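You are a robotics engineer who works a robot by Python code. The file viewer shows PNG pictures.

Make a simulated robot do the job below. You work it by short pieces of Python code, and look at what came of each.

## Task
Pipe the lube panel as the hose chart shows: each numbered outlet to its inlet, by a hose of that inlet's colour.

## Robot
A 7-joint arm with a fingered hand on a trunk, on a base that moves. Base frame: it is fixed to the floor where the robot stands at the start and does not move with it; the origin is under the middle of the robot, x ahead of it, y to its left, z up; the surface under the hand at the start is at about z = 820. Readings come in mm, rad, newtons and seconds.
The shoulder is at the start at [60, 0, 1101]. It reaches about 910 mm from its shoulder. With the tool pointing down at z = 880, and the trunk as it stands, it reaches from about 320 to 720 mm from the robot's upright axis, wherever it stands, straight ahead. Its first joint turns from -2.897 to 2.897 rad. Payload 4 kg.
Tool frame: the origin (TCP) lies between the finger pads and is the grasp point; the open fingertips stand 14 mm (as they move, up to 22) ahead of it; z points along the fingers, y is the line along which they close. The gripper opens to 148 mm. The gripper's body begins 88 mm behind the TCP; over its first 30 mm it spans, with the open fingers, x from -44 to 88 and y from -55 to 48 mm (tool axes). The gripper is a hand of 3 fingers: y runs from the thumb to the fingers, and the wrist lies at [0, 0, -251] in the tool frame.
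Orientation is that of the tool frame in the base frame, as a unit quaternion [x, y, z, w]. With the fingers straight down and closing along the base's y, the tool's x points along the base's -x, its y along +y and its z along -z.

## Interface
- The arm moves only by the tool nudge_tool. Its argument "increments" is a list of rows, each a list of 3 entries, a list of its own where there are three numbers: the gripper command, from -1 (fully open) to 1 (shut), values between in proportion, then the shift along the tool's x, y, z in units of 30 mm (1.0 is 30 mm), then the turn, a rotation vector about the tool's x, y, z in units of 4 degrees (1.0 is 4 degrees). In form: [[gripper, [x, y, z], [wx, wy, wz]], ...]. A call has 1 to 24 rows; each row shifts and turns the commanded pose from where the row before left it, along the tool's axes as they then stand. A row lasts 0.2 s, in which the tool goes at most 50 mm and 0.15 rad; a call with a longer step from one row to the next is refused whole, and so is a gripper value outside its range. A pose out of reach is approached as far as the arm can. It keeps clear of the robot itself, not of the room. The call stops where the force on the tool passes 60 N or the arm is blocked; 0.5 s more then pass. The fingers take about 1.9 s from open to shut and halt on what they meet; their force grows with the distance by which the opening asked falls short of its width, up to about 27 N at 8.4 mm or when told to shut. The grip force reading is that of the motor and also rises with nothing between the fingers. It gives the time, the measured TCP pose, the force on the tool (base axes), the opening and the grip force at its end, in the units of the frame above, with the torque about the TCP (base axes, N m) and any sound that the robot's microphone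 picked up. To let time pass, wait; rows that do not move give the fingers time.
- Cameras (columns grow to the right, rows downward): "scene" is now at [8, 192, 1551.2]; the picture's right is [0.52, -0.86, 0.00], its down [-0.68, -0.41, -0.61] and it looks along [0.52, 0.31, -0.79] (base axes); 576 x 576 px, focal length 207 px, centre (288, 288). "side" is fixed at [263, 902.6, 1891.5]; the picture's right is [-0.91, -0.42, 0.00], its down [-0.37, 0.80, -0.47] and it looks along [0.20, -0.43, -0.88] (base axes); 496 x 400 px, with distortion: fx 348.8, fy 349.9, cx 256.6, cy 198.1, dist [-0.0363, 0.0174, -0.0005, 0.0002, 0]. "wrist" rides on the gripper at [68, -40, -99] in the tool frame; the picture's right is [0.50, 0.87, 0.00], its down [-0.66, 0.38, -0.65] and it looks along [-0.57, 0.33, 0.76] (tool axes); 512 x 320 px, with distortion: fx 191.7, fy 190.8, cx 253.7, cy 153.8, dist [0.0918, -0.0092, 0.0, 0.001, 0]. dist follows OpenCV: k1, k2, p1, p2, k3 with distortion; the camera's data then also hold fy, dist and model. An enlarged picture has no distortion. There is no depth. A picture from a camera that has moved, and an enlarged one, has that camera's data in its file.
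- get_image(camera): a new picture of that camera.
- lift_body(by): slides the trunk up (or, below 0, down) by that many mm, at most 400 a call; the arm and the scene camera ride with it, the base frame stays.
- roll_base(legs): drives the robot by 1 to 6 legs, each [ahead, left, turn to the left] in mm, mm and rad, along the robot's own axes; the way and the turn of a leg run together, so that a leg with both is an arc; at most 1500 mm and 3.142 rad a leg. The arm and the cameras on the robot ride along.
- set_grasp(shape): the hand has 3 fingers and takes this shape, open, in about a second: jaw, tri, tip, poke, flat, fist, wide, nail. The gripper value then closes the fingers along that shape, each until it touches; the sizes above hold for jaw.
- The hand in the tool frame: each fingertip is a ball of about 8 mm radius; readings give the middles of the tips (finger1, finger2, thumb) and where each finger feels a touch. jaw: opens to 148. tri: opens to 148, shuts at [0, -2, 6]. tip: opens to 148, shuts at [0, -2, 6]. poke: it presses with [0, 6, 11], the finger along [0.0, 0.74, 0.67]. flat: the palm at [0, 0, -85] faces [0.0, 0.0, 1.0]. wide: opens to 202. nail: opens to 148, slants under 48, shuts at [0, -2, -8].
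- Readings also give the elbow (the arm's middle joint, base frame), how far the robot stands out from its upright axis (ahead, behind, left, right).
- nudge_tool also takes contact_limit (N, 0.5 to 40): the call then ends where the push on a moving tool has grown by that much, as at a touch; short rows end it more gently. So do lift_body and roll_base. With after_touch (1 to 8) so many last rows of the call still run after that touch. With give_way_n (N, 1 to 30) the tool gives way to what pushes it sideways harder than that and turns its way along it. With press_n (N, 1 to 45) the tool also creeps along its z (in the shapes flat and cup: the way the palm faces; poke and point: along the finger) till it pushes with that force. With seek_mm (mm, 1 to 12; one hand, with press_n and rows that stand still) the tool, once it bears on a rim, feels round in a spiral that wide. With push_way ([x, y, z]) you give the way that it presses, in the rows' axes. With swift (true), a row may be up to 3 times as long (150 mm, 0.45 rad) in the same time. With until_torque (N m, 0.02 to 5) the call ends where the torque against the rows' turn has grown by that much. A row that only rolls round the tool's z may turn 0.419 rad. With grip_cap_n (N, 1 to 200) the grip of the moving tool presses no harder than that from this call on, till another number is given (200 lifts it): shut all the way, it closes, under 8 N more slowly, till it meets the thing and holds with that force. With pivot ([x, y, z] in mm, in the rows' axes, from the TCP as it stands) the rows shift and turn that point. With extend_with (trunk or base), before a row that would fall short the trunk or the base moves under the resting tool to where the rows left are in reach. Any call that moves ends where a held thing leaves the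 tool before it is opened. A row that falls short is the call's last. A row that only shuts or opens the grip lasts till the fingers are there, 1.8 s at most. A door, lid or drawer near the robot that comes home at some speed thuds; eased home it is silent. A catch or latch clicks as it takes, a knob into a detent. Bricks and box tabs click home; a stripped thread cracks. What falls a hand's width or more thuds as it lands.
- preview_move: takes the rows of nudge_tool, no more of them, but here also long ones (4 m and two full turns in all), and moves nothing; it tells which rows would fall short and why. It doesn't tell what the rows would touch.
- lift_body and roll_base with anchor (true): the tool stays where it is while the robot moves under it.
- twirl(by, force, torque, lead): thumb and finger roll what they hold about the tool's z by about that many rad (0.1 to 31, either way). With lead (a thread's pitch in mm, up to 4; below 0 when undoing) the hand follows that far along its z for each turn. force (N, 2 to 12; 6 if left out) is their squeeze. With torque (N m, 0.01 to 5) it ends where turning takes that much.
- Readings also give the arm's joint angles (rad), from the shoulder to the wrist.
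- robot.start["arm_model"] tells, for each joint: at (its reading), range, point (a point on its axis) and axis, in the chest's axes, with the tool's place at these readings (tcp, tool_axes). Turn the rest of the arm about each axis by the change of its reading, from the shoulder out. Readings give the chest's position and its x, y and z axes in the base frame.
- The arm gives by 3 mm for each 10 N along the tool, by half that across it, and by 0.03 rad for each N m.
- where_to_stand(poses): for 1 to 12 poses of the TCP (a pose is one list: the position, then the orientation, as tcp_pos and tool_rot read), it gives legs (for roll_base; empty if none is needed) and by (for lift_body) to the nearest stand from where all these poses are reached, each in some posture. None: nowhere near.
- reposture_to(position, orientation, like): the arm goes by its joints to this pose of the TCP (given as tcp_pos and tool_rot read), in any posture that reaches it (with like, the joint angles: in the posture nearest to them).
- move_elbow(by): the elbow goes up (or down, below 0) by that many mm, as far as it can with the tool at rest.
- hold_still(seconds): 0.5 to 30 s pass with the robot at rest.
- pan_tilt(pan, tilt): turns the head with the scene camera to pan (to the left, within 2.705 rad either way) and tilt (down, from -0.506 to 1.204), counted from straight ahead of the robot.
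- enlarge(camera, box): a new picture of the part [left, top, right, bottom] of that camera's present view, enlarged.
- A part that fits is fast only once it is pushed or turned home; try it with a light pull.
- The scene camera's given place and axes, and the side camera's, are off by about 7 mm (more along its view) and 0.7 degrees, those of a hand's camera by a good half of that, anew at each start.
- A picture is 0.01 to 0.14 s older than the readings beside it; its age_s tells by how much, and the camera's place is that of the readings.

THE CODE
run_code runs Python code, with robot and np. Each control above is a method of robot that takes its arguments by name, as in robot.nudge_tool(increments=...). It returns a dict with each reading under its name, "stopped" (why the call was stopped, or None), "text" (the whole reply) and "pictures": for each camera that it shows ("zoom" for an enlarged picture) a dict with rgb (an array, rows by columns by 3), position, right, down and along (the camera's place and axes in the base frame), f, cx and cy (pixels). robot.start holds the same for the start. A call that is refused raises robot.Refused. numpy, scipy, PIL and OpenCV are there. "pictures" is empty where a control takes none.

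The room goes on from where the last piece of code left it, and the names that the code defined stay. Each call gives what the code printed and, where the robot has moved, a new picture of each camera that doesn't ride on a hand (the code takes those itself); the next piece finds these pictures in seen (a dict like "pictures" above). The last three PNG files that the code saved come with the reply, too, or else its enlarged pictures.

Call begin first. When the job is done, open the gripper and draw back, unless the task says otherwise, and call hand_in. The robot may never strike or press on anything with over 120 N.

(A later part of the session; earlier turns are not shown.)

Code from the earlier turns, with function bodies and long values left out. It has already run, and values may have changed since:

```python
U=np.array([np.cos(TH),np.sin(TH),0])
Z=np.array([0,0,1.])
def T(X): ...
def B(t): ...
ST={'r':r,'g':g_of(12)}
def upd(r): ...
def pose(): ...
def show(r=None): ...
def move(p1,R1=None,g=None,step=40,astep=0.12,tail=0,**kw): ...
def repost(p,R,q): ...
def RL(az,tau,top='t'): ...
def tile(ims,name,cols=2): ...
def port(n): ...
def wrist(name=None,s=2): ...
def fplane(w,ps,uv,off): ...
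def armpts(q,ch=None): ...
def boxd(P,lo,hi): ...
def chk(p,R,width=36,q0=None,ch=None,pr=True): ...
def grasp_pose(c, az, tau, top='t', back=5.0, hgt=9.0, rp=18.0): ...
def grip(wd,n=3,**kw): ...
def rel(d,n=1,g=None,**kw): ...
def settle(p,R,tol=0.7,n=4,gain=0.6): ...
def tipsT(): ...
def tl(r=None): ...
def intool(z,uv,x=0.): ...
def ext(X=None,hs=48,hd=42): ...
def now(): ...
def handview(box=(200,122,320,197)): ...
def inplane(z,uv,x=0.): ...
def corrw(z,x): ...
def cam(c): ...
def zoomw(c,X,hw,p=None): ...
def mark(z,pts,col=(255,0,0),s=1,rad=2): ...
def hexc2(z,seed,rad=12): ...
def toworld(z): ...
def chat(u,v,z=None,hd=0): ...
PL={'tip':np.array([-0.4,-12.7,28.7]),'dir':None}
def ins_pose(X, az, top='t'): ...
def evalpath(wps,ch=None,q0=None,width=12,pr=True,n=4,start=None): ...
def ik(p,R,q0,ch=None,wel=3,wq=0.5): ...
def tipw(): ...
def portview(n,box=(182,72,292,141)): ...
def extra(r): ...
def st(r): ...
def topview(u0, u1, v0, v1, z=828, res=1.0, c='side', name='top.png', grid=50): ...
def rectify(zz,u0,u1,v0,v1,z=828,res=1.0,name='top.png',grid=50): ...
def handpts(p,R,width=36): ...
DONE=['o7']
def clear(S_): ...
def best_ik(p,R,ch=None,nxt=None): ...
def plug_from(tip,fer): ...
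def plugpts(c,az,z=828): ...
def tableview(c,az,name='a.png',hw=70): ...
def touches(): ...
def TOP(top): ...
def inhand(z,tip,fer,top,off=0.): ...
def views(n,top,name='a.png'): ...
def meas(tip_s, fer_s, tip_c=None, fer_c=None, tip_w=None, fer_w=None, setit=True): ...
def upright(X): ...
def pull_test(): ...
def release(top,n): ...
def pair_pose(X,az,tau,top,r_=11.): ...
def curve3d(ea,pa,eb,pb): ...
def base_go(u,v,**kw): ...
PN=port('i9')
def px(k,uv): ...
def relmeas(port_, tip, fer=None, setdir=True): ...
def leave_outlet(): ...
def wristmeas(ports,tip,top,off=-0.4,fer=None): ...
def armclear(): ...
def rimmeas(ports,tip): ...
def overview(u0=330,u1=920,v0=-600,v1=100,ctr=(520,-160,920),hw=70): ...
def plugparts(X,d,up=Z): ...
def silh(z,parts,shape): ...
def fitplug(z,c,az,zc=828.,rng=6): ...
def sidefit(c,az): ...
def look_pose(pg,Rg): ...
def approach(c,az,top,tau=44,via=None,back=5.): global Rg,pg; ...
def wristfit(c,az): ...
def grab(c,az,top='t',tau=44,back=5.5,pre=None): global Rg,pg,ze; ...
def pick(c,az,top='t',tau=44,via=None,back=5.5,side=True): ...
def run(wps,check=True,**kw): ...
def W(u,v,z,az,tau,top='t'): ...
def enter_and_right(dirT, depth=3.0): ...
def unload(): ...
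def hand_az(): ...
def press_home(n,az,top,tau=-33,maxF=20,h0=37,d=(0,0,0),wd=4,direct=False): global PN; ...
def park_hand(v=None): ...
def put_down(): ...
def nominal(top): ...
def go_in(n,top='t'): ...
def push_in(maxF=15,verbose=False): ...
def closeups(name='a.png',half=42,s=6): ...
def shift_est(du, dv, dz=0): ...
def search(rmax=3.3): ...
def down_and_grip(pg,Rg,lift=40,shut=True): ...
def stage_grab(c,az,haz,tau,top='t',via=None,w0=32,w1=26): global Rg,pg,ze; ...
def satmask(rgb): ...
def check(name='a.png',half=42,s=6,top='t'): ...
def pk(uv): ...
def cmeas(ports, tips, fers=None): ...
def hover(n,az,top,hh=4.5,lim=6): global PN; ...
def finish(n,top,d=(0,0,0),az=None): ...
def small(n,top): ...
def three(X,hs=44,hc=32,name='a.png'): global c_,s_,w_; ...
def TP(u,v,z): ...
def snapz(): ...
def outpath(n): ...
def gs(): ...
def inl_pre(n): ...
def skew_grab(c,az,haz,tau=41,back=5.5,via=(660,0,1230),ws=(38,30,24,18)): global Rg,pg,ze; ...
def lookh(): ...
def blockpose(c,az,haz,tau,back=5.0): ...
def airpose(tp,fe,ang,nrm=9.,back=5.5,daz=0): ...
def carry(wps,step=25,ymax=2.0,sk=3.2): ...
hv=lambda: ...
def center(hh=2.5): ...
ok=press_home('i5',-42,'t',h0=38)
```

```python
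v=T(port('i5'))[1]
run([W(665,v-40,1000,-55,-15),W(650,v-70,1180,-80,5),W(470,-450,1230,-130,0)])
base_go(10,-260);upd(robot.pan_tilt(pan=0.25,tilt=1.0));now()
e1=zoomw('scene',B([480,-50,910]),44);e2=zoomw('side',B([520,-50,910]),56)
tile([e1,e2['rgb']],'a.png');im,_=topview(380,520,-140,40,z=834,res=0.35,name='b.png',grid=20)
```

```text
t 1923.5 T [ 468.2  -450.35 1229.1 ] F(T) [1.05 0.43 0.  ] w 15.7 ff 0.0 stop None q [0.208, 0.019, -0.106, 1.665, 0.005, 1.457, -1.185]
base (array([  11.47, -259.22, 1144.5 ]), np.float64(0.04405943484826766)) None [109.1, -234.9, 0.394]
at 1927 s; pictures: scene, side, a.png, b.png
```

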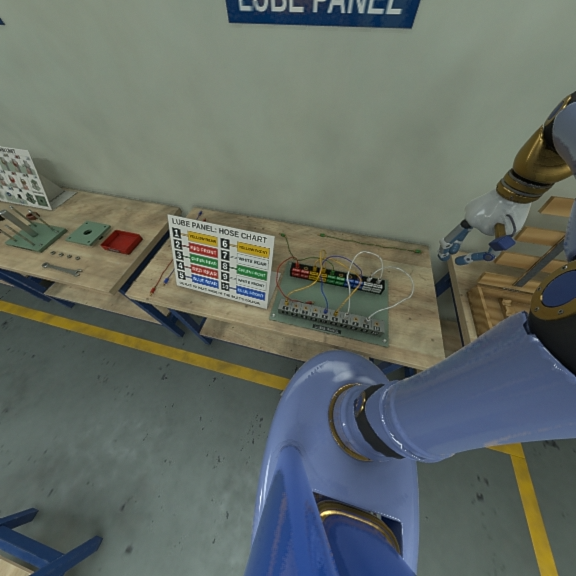

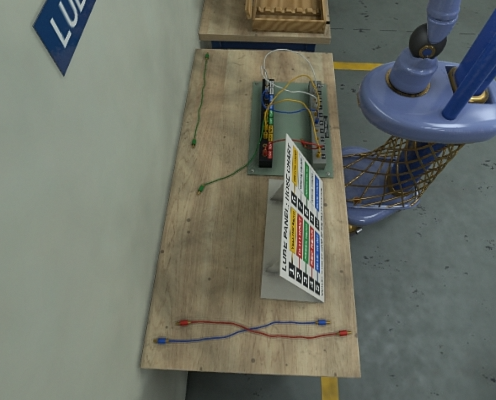

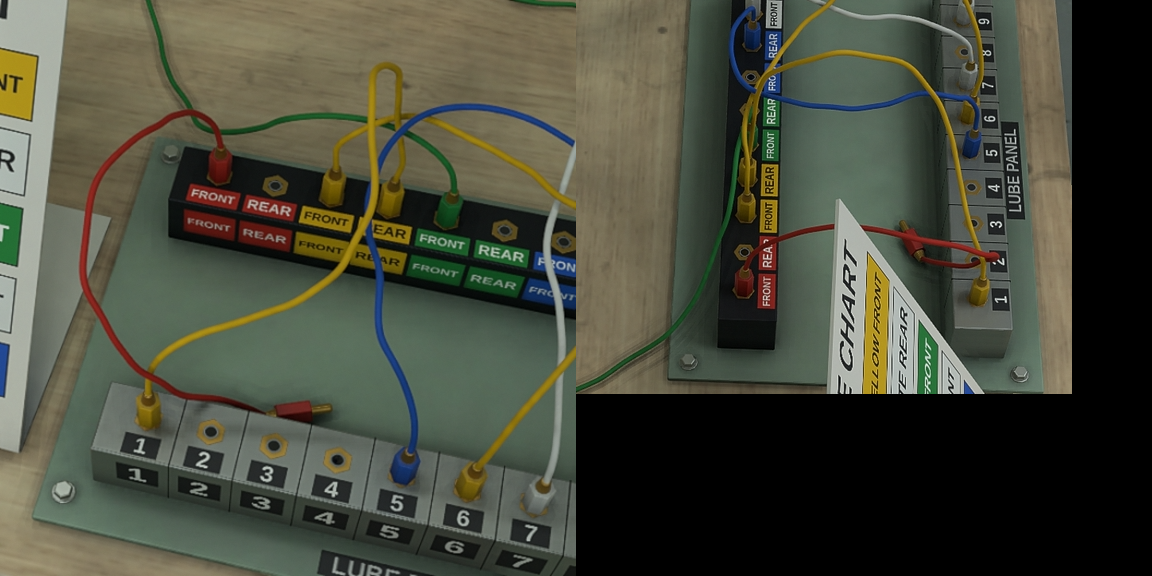

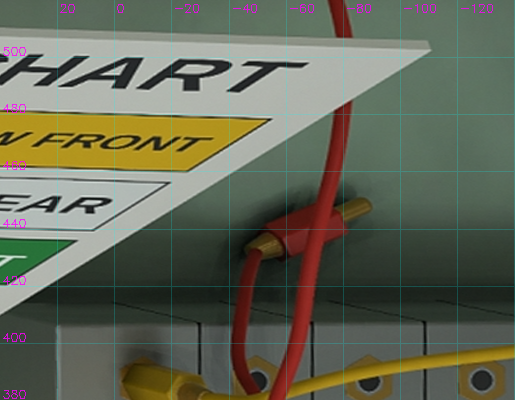

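```python
base_go(58,-150);upd(robot.pan_tilt(pan=0.0,tilt=0.95));grip(30,1,grip_cap_n=15)
im,_=topview(640,920,-80,260,res=0.5,name='b.png',grid=20)
c,az=sidefit((812,135),50)
```

```text
base (array([  57.43, -152.7 , 1144.3 ]), np.float64(-0.06657178228901243)) None [114.8, -116.4, 0.393]
side fit [802.03 142.26] 68.7 q 0.70
at 1930 s; pictures: scene, side, b.png
```

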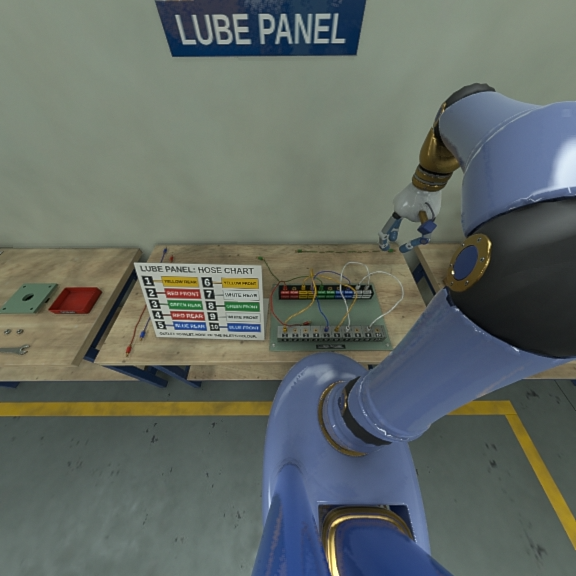

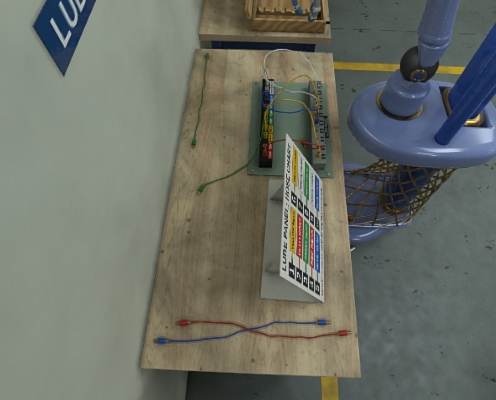

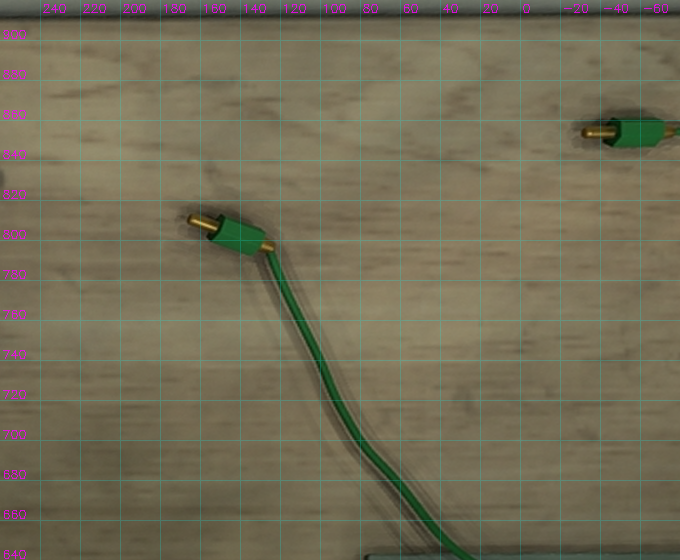

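```python
pick(c,az,'t',via=(660,0,1220),tau=46,side=False)
```

```text
[801. 139. 970.] [-0.2   1.15 -0.    0.87  0.92  0.87  1.61] m 0.83 e 0.4 {}
[801. 139. 840.] [-0.2   1.42 -0.    0.73  1.02  0.79  1.46] m 0.64 e 0.7 {'h_table': 0}
t 1938.4 T [820.16 113.48 878.9 ] F(T) [ 0.25 -0.43 -0.6 ] w 40.0 ff 0.1 stop None q [-0.131, 1.407, 0.066, 0.627, 0.86, 0.873, 1.574]
{'plugs': 99}
wrist fit [801.63 144.26] 70.6 q 0.78 shift [-0.4  2. ]
down [-1.46 -1.45 -0.54] [-0.69 -0.36  1.9 ] [[812.0, 137.0, 819.0], [787.0, 146.4, 820.3], None] tips z [828.77 829.   848.94]
held: w 4.9 ff 15.4 [[10.9, 5.1, 2.7], [-10.7, 4.1, 4.9], [0.3, -1.8, 3.3]] [[5.4, 5.4, 8.9], [-6.1, 4.8, 10.5], None] None
at 1954 s; pictures: scene, side, a.png
```

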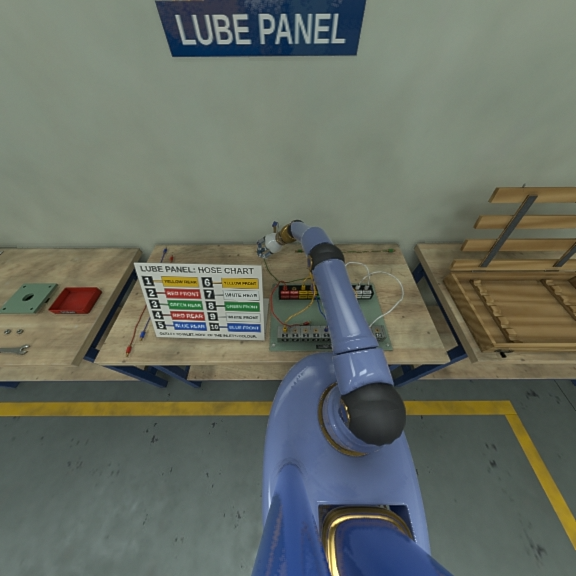

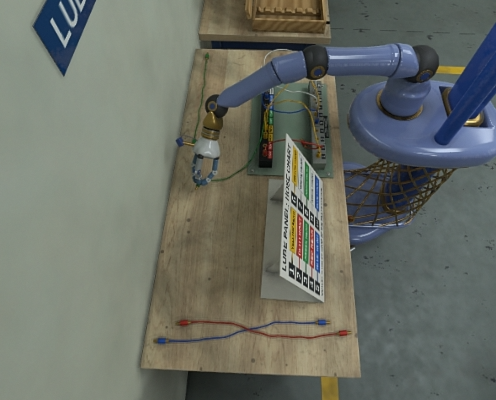

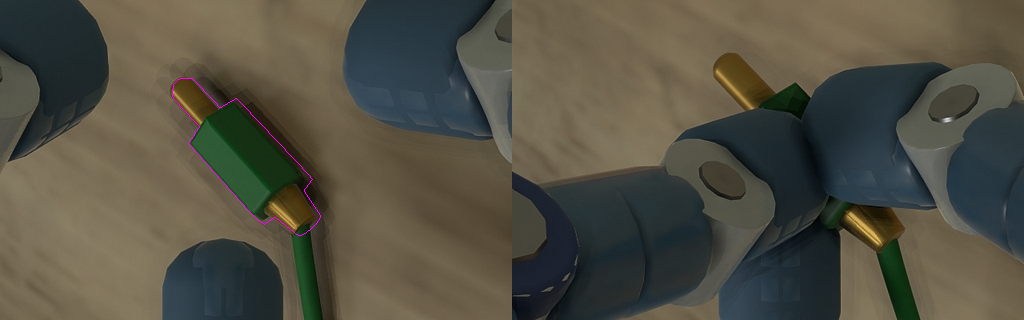

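```python
def taut(n,fmax=1.4,lim=462):
    A=port(n)+Z*30;d=pose()[0]-A;d/=np.linalg.norm(d);f0=np.array(upd(robot.hold_still(seconds=.6))['ft_force'])
    for i in range(16):
        L_=np.linalg.norm(pose()[0]-A);r=rel(d*(6 if L_<438 else 3),1);f=-(np.array(r['ft_force'])-f0)@d;L_=np.linalg.norm(pose()[0]-A);print('%.0f:%.1f'%(L_,f),end=' ')
        if r['stopped'] or (f>fmax and L_>440) or f>3 or L_>lim: break
    z=hv();rel(-d*15,1);print(gs());return z
wps=[W(785,190,895,68,46),W(765,235,905,64,46)]
evalpath(wps+[W(780,270,905,64,46)],width=0)
carry(wps,step=15);z0=hv();z1=taut('i5');carry([W(745,195,940,64,40)],step=15);tile([z0,z1,hv()],'a.png',3)
```

```text
[785. 190. 895.] [-0.28  1.26 -0.    0.87  1.02  0.73  1.54] m 0.74 e 0.6 {}
[765. 235. 905.] [-0.38  1.19 -0.    1.    1.08  0.58  1.58] m 0.82 e 0.4 {'a_chart': 40}
[780. 270. 905.] [-0.42  1.31 -0.    0.74  0.91  0.63  1.81] m 0.71 e 0.6 {'a_chart': 18}
[786. 190. 896.] [ 0.4 -0.6 -1. ] ff 15.3 w 4.9 thumb [ 0.3 -1.8  3.3] skew 1.0
[763. 235. 906.] [0.19 0.46 0.5 ] ff 14.9 w 4.9 thumb [ 0.3 -1.8  3.3] skew 1.0
417:0.6 424:0.1 429:0.8 435:1.0 441:0.8 443:2.2 w 4.6 thumb [ 0.3 -1.8  3.3] skew 1.3
[745. 194. 941.] [0.38 0.39 0.3 ] ff 15.1 w 4.6 thumb [ 0.3 -1.8  3.3] skew 1.3
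at 1963 s; pictures: scene, side, a.png
```

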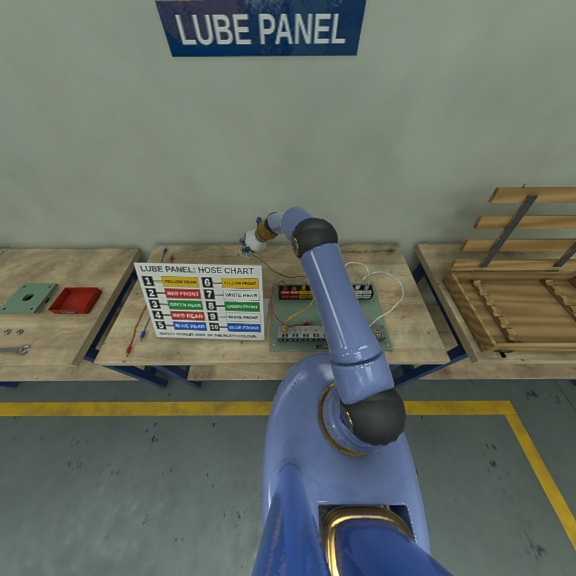

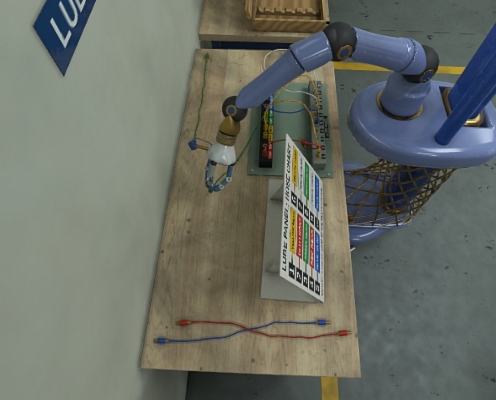

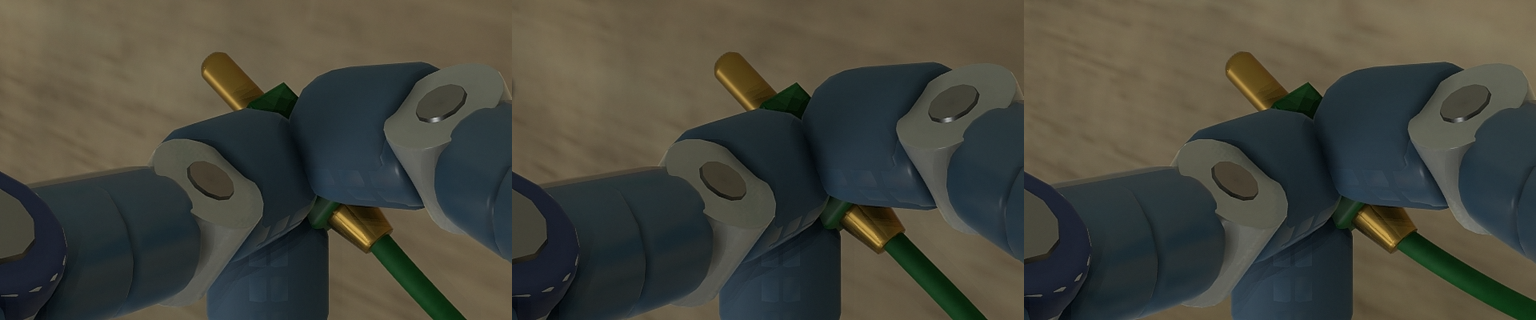

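```python
ze=hv();PL['tip'],PL['dir']=inhand(ze,(213,62),(379,239),'t',off=-0.4)
w1=[W(730,140,1090,66,46),W(640,80,1200,82,42),W(500,30,1225,118,34),W(380,-60,1200,155,26),W(300,-170,1140,178,24)]
evalpath(w1,width=0)
v=T(port('o8'))[1]
w2=[W(262,-250,1080,192,20),W(305,v,1020,186,-10),W(350,v,968,180,-36),ins_pose(port('o8')+Z*28-U*14,180,'t')]
ch=chat(-10,v-385);q0=best_ik(*w1[-1],ch);print(q0,[round(np.linalg.norm(p_-port('i5')-Z*30)) for p_,_ in w1+w2])
evalpath(w2+[ins_pose(port('o8')-Z*14,180,'t')],ch,q0,0,start=w1[-1])
```

```text
tip [ -0.4  -12.4   30.06] len 42.7 angle 42.4
[ 730.  140. 1090.] [-0.23  0.71 -0.    1.32  0.93  0.79  1.65] m 1.13 e 0.2 {}
[ 640.   80. 1200.] [-0.13  0.45 -0.    1.37  0.76  1.2   1.6 ] m 0.80 e 0.1 {}
[ 500.   30. 1225.] [-0.12  0.27  0.01  1.49  0.55  1.6   1.17] m 0.40 e 0.0 {}
[ 380.  -60. 1200.] [-0.12  0.02  0.01  1.83  0.24  1.68  0.54] m 0.33 e 0.0 {}
[ 300. -170. 1140.] [ 0.01 -0.17 -0.06  2.21 -0.02  1.52 -0.03] m 0.36 e 0.0 {}
[-0.92  0.75  0.    0.93  0.34  1.71  0.96] [365, 373, 374, 370, 373, 386, 324, 269, 247]
[ 262. -250. 1080.] [-0.94  0.5  -0.    1.52  0.23  1.39  0.66] m 0.39 e 0.1 {}
[ 305. -251. 1020.] [-1.08  0.39 -0.02  1.86 -0.19  0.8   1.08] m 0.70 e 0.0 {}
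[ 350. -251.  968.] [-1.2   0.53 -0.01  2.01 -1.09  0.65  2.11] m 0.55 e 0.0 {}
[ 367. -250.  929.] [-1.24  0.7  -0.    2.03 -1.5   0.77  2.57] m 0.43 e 0.1 {}
[ 381. -250.  887.] [-1.21  0.82 -0.    1.99 -1.6   0.76  2.68] m 0.33 e 0.1 {'h_oblock': -3, 'h_plugs': 7}
at 1963 s; pictures: 2682_zoom.png
```

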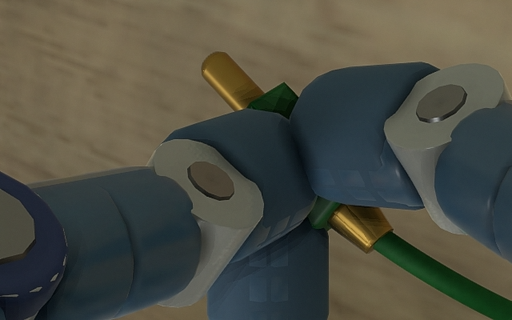

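```python
carry(w1[:4],step=25)
base_go(20,-400,anchor=True);carry([w1[4]],step=25)
base_go(-10,v-385,anchor=True);upd(robot.pan_tilt(pan=0.5,tilt=0.95));carry(w2[:1],step=20);now()
tile([hv(),zoomw('side',B([450,-200,1000]),70)['rgb'],zoomw('scene',B([450,-200,1000]),48)['rgb'][80:500]],'a.png',3)
```

```text
[ 729.  142. 1089.] [-0.15 -0.37 -1.  ] ff 15.0 w 4.6 thumb [ 0.3 -1.8  3.3] skew 1.3
[ 640.   78. 1200.] [ 1.02 -0.42 -0.5 ] ff 15.3 w 4.6 thumb [-0.1 -0.6  2.6] skew 1.3
[ 502.   31. 1222.] [ 0.68 -0.18 -0.6 ] ff 15.1 w 4.6 thumb [-0.1 -0.6  2.6] skew 1.3
[ 379.  -62. 1202.] [ 0.64 -0.81 -0.1 ] ff 15.1 w 4.6 thumb [-0.1 -0.6  2.6] skew 1.3
base (array([  31.92, -152.63, 1144.1 ]), np.float64(0.0004282138309942147)) None [88.7, -127.1, 0.392]
base (array([  20.25, -401.62, 1145.6 ]), np.float64(0.30586093269849735)) None [174.7, -358.0, 0.402]
[ 300. -170. 1140.] [-0.11 -0.28 -0.3 ] ff 15.0 w 4.6 thumb [-0.1 -0.6  2.6] skew 1.3
base (array([ -11.33, -634.89, 1145.2 ]), np.float64(-0.3825891399294579)) None [235.2, -591.4, 0.384]
[ 264. -249. 1079.] [ 0.81  0.64 -0.3 ] ff 15.1 w 4.6 thumb [-0.1 -0.6  2.6] skew 1.3
at 1988 s; pictures: scene, side, a.png
```

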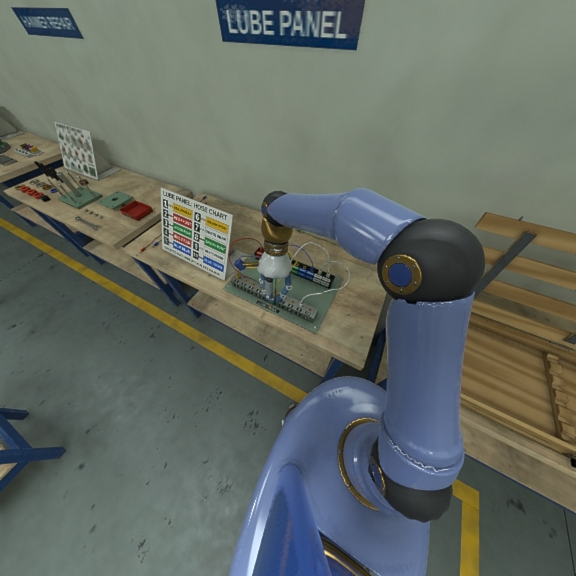

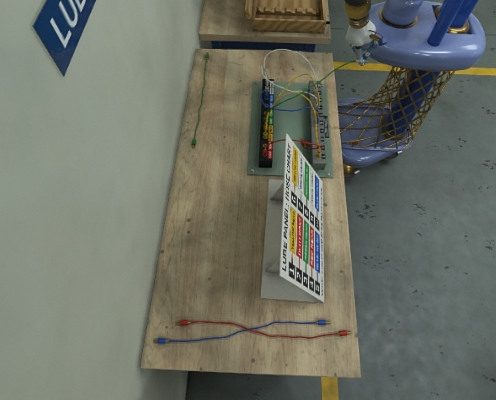

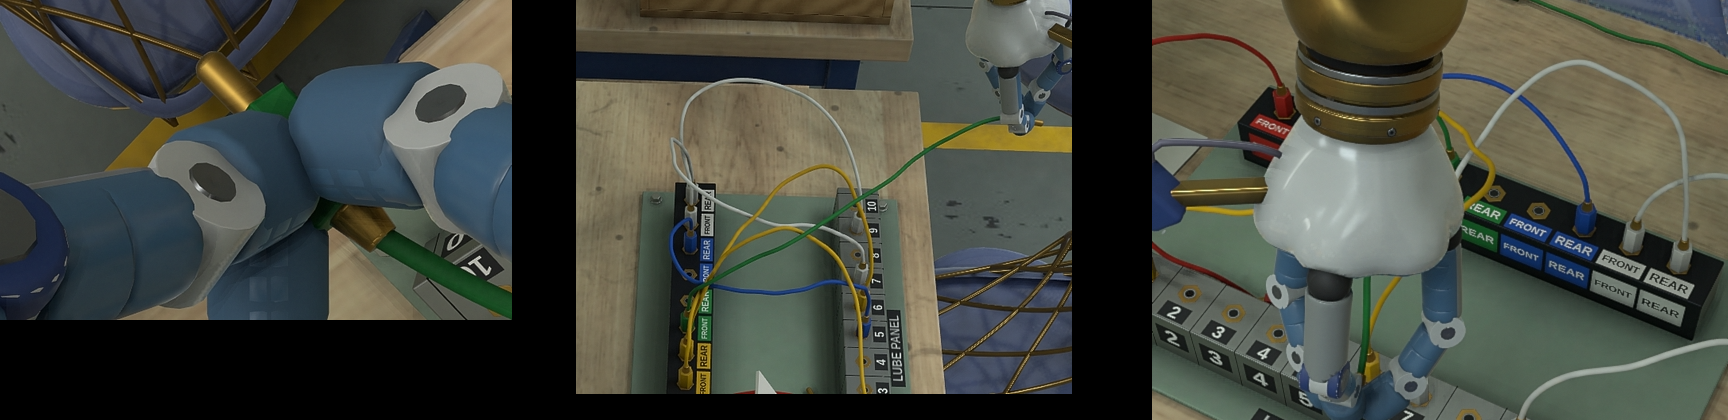

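```python
carry(w2[1:],step=18);hover('o8',180,'t');print(gs())
```

```text
[ 305. -249. 1020.] [0.11 0.28 0.2 ] ff 14.9 w 4.6 thumb [-0.1 -0.6  2.6] skew 0.1
[ 349. -254.  970.] [ 0.42 -0.28  0.  ] ff 14.6 w 4.6 thumb [-0.1 -0.6  2.6] skew 0.1
[ 367. -249.  928.] [ 0.37 -0.15 -0.1 ] ff 14.9 w 4.6 thumb [-0.1 -0.6  2.6] skew 0.1
t 1996.1 T [ 380.79 -250.6   905.8 ] F(T) [-0.61  0.36 -1.3 ] w 4.6 ff 14.8 stop None q [-1.45, 0.787, -0.283, 2.005, -1.452, 0.588, 2.601]
tip est [-0.04 -0.61  5.13] F [-0.69 -0.36  0.2 ]
  tips [[11.3, 3.9, 3.9], [-10.2, 3.8, 5.3], [-0.1, -0.6, 2.6]] touch [[5.4, 5.3, 8.9], [-6.3, 5.0, 9.5], None] []
w 4.6 thumb [-0.1 -0.6  2.6] skew 0.1
at 1997 s; pictures: scene, side, a.png
```

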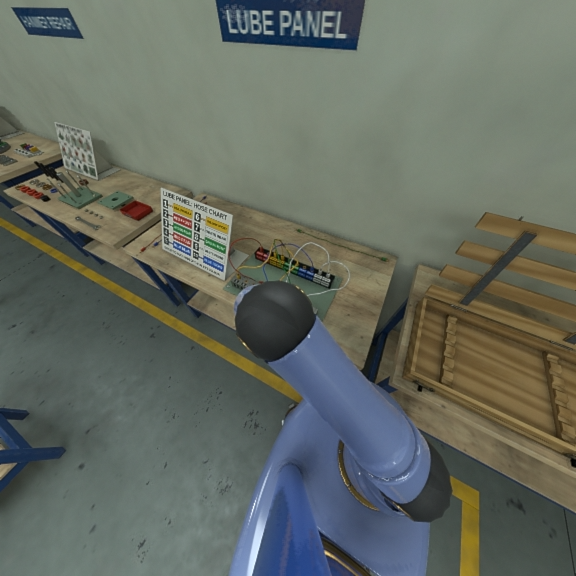

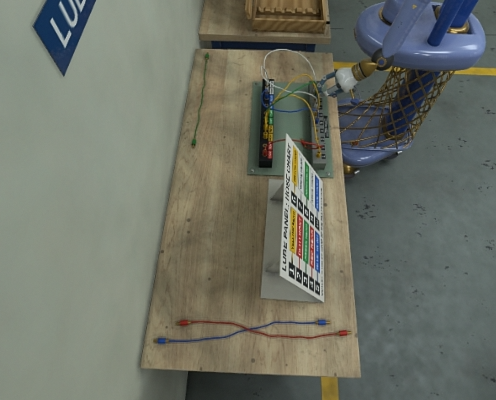

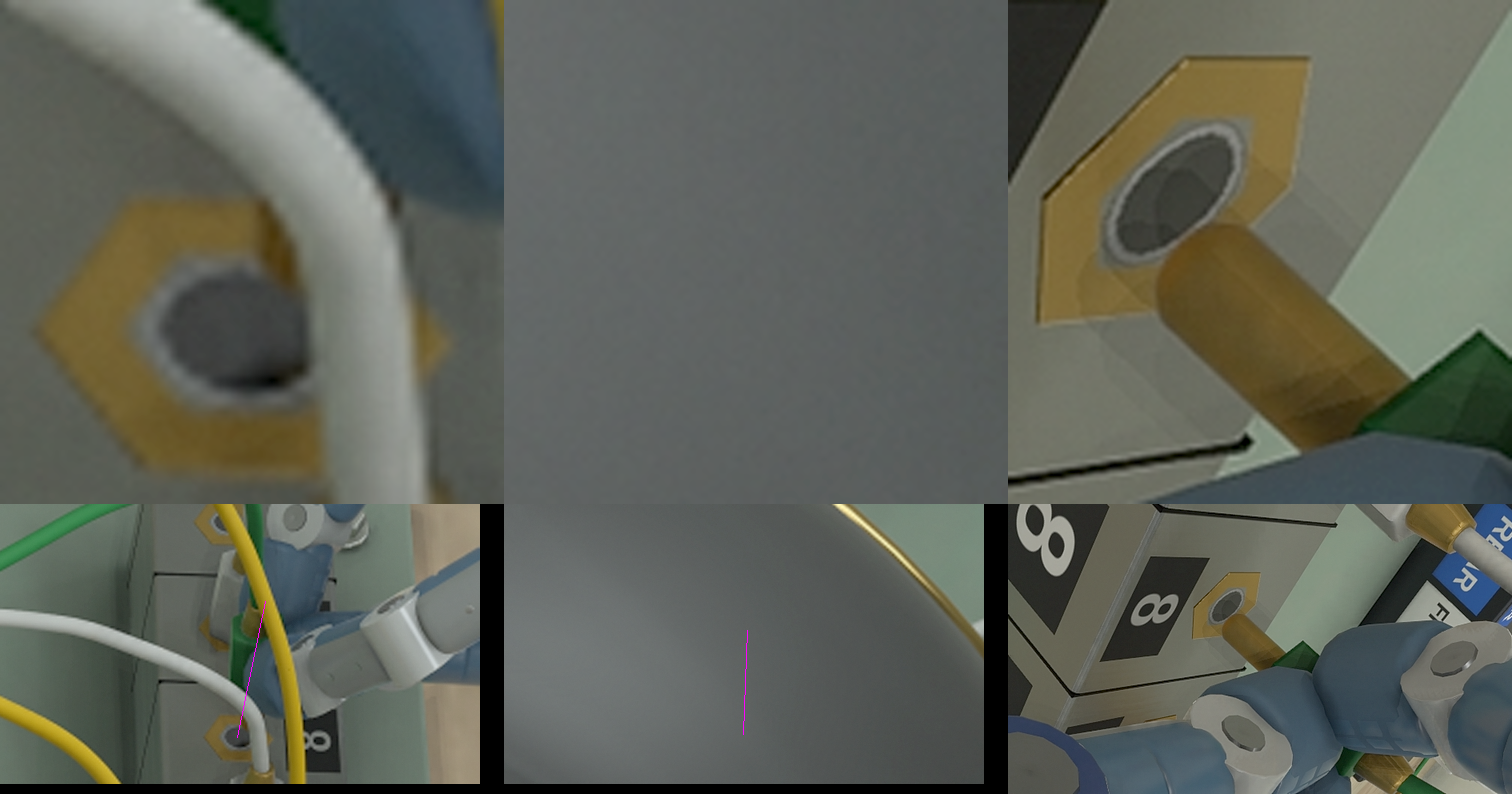

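```python
cmeas([(238,331),(1174,194)],[(325,248),(1194,256)],[(255,607),(1405,778)])
center(2.0);check();print(gs())
```

```text
tip [-2.95 -0.07  4.72] [0.41, 0.41] was [-0.04 -0.61  5.13]
fer [ 2.65  1.32 46.98] [0.2, 0.2] len 42.7 dir [-0.13 -0.03 -0.99]
centre [-1.59  1.89  2.13] 9
tip est [-1.55  1.98  1.93] F [ 0.24 -0.21 -0.9 ]
  tips [[11.3, 3.9, 3.9], [-10.2, 3.8, 5.3], [-0.1, -0.6, 2.6]] touch [[5.9, 4.8, 8.8], [-5.4, 5.0, 9.3], None] []
w 4.6 thumb [-0.1 -0.6  2.6] skew 0.1
at 2004 s; pictures: scene, side, a.png
```

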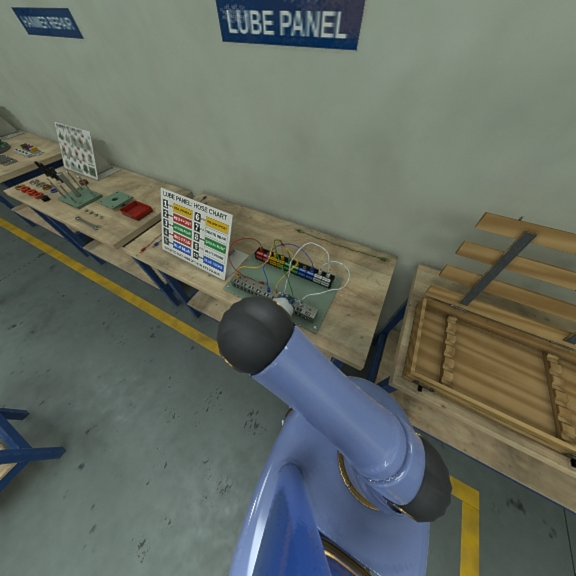

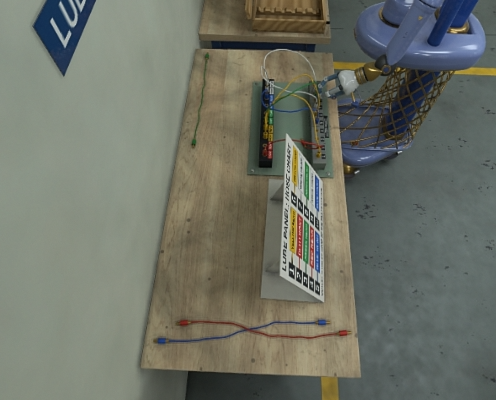

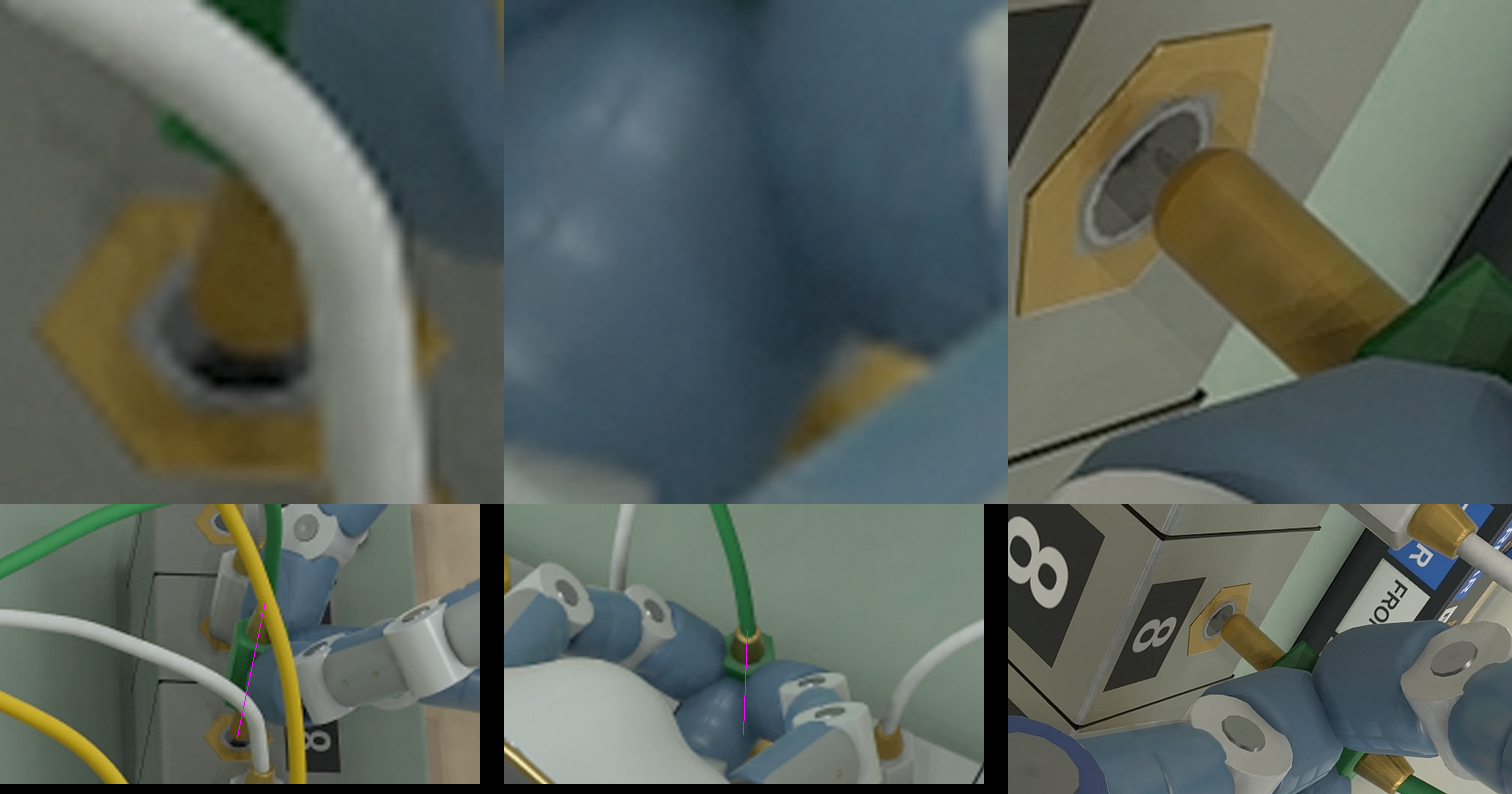

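```python
cmeas([(238,331),(1149,172)],[(262,306),(1190,182)])
e=tipw()-PN;rel(-e*np.array([.8,.8,0])-Z*0.5,1);check()
```

```text
tip [-0.52  1.1   2.49] [0.3, 0.3] was [-1.55  1.98  1.93]
tip est [ 2.58 -0.3   1.99] F [ 0.52  0.22 -0.1 ]
  tips [[11.3, 3.9, 3.9], [-10.2, 3.8, 5.3], [-0.1, -0.6, 2.6]] touch [[6.2, 4.4, 8.4], [-6.0, 5.4, 9.4], None] []
at 2005 s; pictures: scene, side, a.png
```

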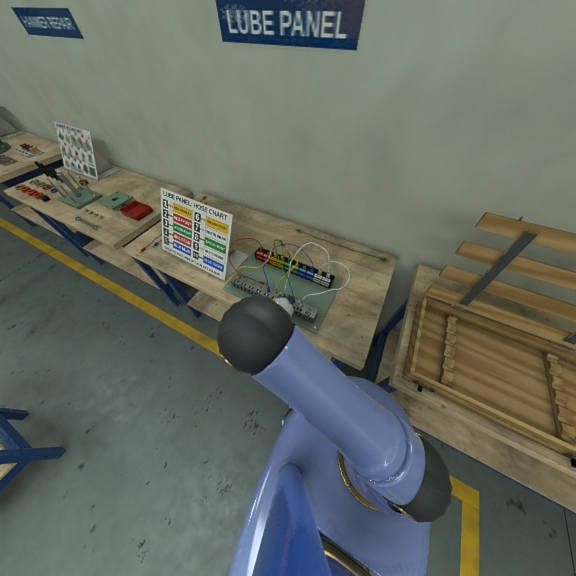

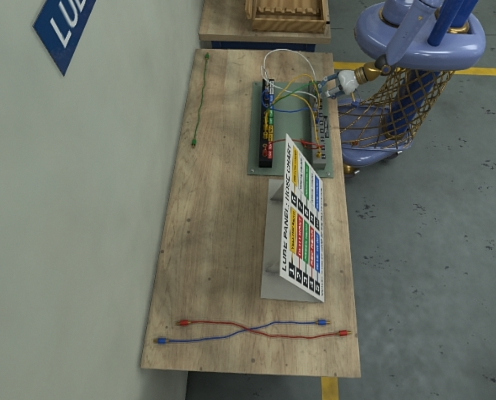

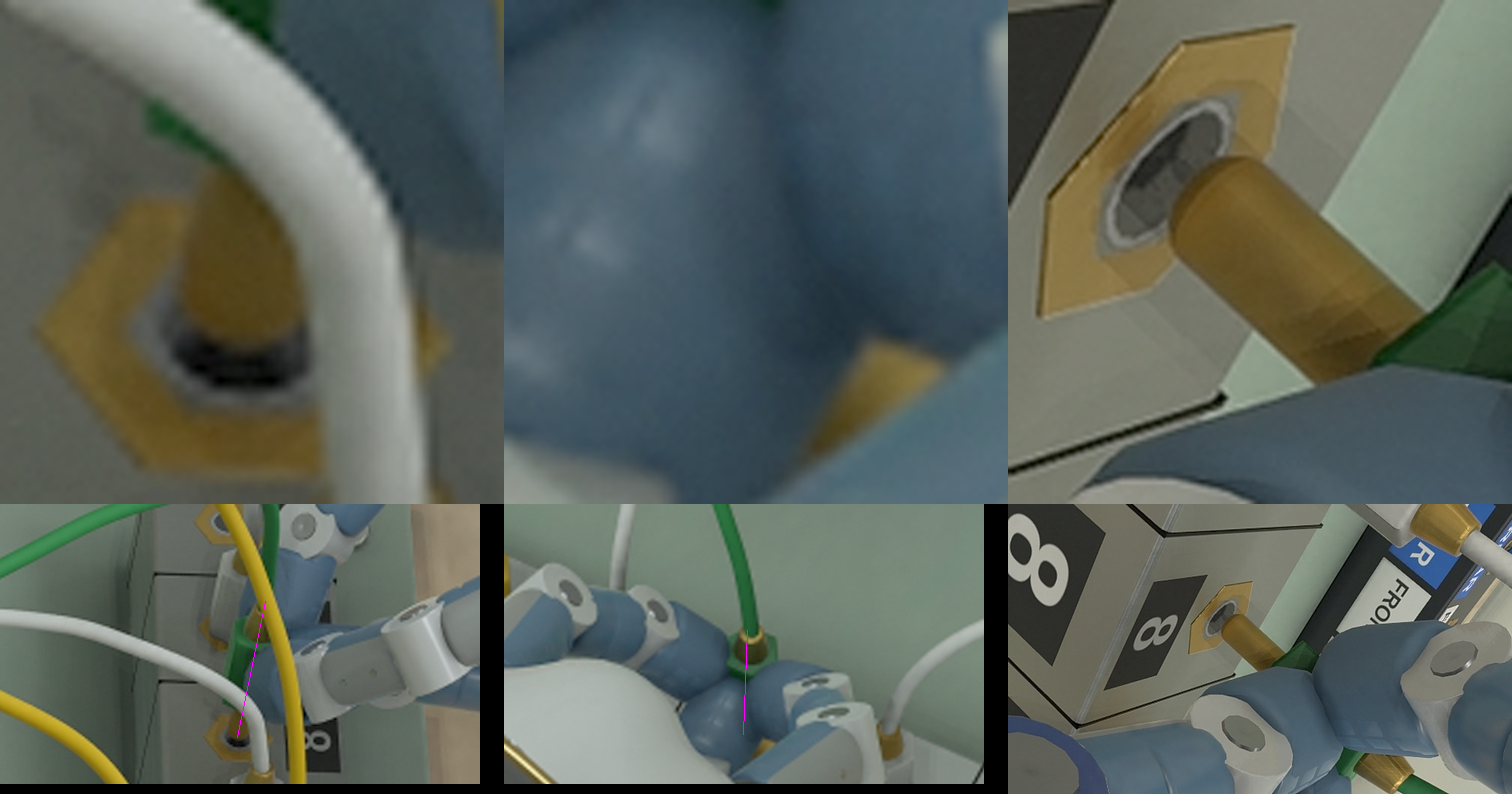

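```python
cmeas([(238,331),(1167,173)],[(247,297),(1205,190)])
def finish(n,top='t',d=(0,0,0),az=None):
    az=hand_az() if az is None else az
    s_=push_in(maxF=13.5)
    if s_=='snap':
        if pull_test(): release(top,n)
    elif s_ in('slip','nosnap'):
        unload();rel(Z*1,1);release(top,n);DONE.remove(n);grip(15,1,grip_cap_n=200);now()
        s_='pressed' if press_home(n,az,top,d=d,h0=38) else 'press failed'
    if s_=='rim': check(top=top)
    else: small(n,top)
    print(n,s_,DONE,armclear());return s_
finish('o8','t',az=180)
```

```text
tip [0.07 0.39 2.23] [0.31, 0.31] was [ 2.58 -0.3   1.99]
nosnap 1.5:0.0 0.9:-1.1 -0.9:1.9 -1.8:2.2 -1.9:0.6 -3.4:1.7 -3.9:4.2 -6.2:3.2 -6.8:3.5 -7.3:4.6 -8.9:5.9 -9.1:7.5 -10.8:9.0 -11.7:10.3 -12.9:10.5 -14.4:9.7 -16.3:11.1 -17.8:11.6 [ -1.99   0.56 -17.79] [-2.06 -1.31 11.6 ]
released o8 [-0.24  1.51  0.  ] None
(array([-0.1, -0.1,  0.8]), np.float64(0.4)) [-0.13 -0.05  0.4 ]
heard snap [0.08 0.18 9.3 ]
36.9:2.5 35.6:5.6 35.1:5.3 33.4:4.2 33.0:3.3 33.0:3.3 33.0:5.6 32.6:9.2 30.9:9.9 29.2:9.3 [0.08 0.18 9.3 ]
  tips [[8.1, 4.9, 5.8], [-9.7, 5.0, 5.9], [0.5, -9.4, 7.0]] touch [[3.9, 5.3, 9.0], [-5.1, 4.3, 8.9], [0.7, -3.8, 8.8]] ['heard: snap']
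o8 pressed ['o7', 'i10', 'i9', 'o9', 'i4', 'o1', 'i3', 'o6', 'i8', 'o5', 'i1', 'i5', 'o8'] {'plugs': 99}
at 2034 s; pictures: scene, side, a.png
```

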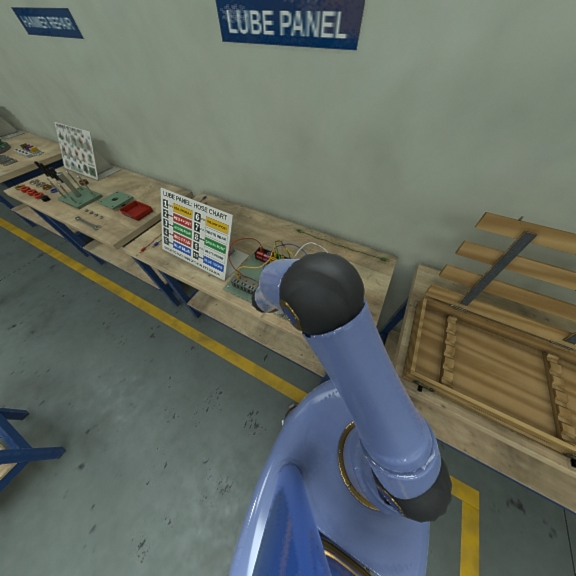

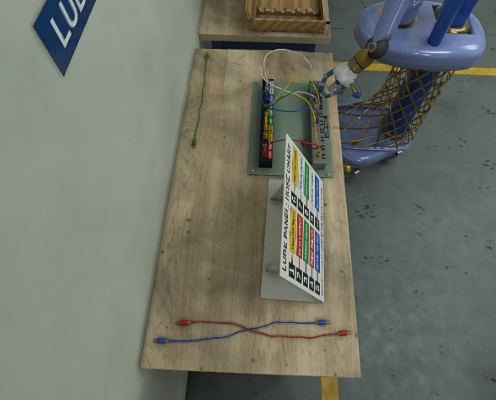

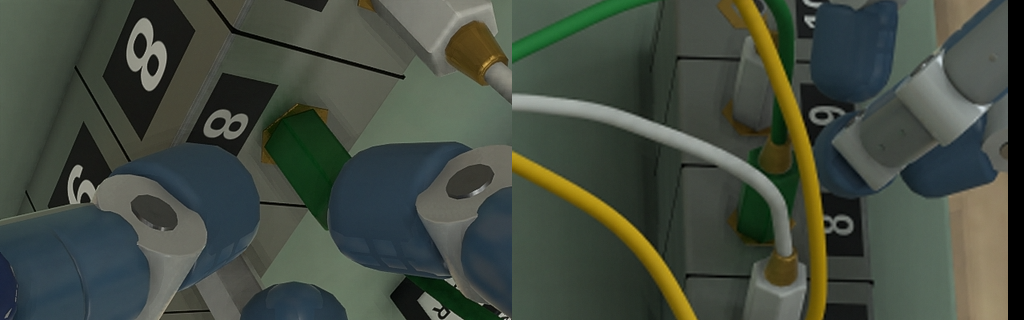

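```python
rel(-U*25+Z*15,2);leave_outlet();park_hand();base_go(10,-280);upd(robot.pan_tilt(pan=0.25,tilt=1.0));now()
e1=zoomw('scene',B([480,-100,920]),52);e2=zoomw('side',B([490,-120,920]),62)
tile([e1,e2['rgb']],'a.png');im,_=topview(380,520,-140,40,z=834.5,res=0.35,name='b.png',grid=20)
```

```text
base (array([   9.45, -283.17, 1144.1 ]), np.float64(-0.1229814235776391)) None [118.9, -258.6, 0.384]
at 2045 s; pictures: scene, side, a.png, b.png
```

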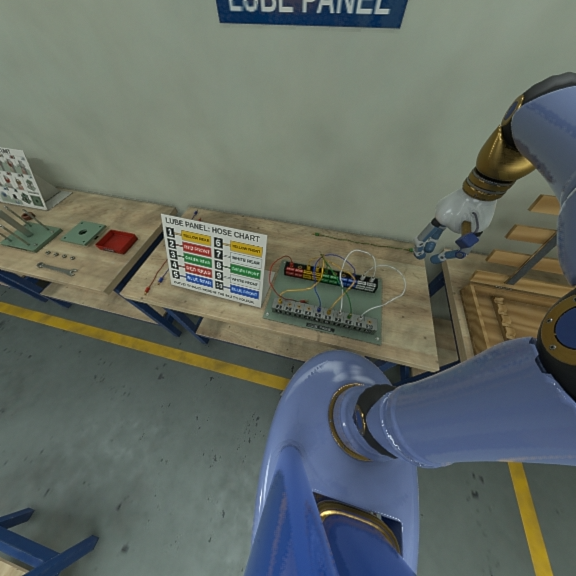

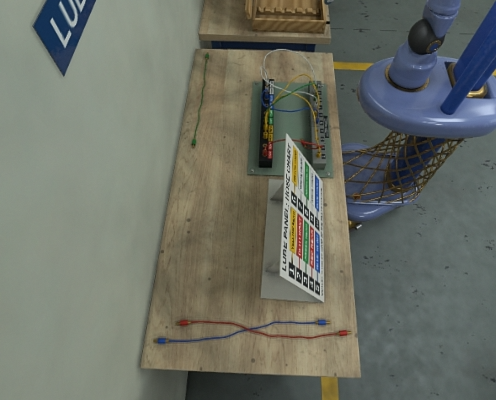

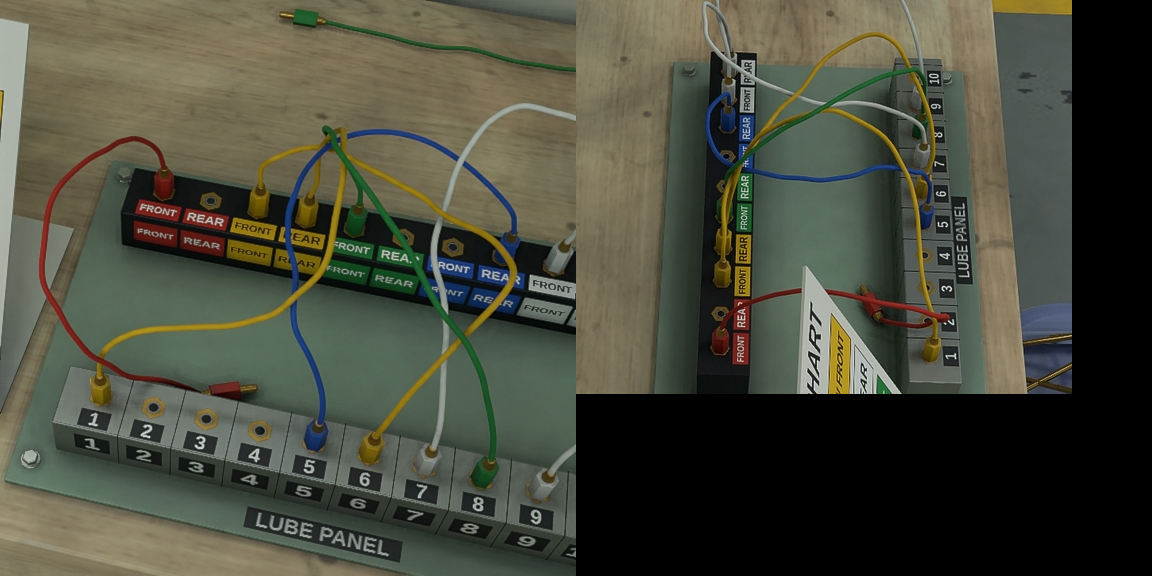

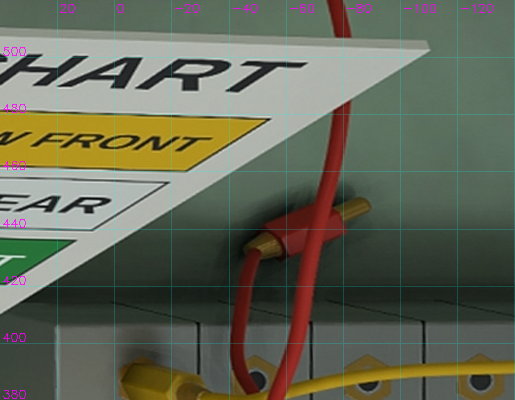

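```python
Rb=RL(4,-5);c=np.array([440.,-67.5])
def BP(u,v,z,R=None):
    R=Rb if R is None else R
    return B([u,v,z])-R@np.array([0,0,6.]),R
ph,_=BP(300,-66,1150);qg=best_ik(ph,Rb);print(qg)
wps=[BP(310,-66,892),BP(400,-66,888),BP(442,-67,885),BP(440.5,-67.5,860)]
evalpath(wps+[BP(440.5,-67.5,848),BP(482,-60,848)],None,qg,0,start=(ph,Rb))
```

```text
[-0.72 -0.06  0.    1.98  0.05  1.29 -2.51]
[311. -66. 898.] [-0.69  0.45  0.    2.28  0.11  0.48 -2.61] m 0.28 e 0.0 {}
[401. -66. 894.] [-0.56  0.59 -0.    2.01  0.07  0.61 -2.72] m 0.29 e 0.1 {'h_oblock': 8}
[443. -67. 891.] [-0.51  0.67 -0.    1.87  0.06  0.68 -2.75] m 0.25 e 0.1 {'h_oblock': 8}
[441. -67. 866.] [-0.51  0.72  0.    1.87  0.06  0.63 -2.76] m 0.25 e 0.1 {'h_oblock': 7}
[441. -67. 854.] [-0.5   0.75  0.    1.87  0.06  0.6  -2.76] m 0.24 e 0.1 {'h_oblock': 5, 'h_plate': 12}
[483. -60. 854.] [-0.47  0.82  0.01  1.7   0.04  0.7  -2.77] m 0.23 e 0.1 {'h_oblock': 14, 'h_plate': 12}
at 2045 s; pictures: none, as the robot has not moved
```

```python
grip(0.5,1,grip_cap_n=10);repost(ph,Rb,qg);move(*wps[0],step=25)
for p_,R_ in wps[1:]:
    r=move(p_,R_,step=8,contact_limit=4)
    if r['stopped']: break
now();show();three([450,-70,900],36,30)
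```

```text
t 2058.7 T [439.88 -66.39 867.1 ] F(T) [-0.13 -0.05  0.9 ] w 0.1 ff 10.1 stop None q [-0.508, 0.719, 0.005, 1.881, 0.056, 0.618, -2.751]
at 2059 s; pictures: scene, side, a.png
```

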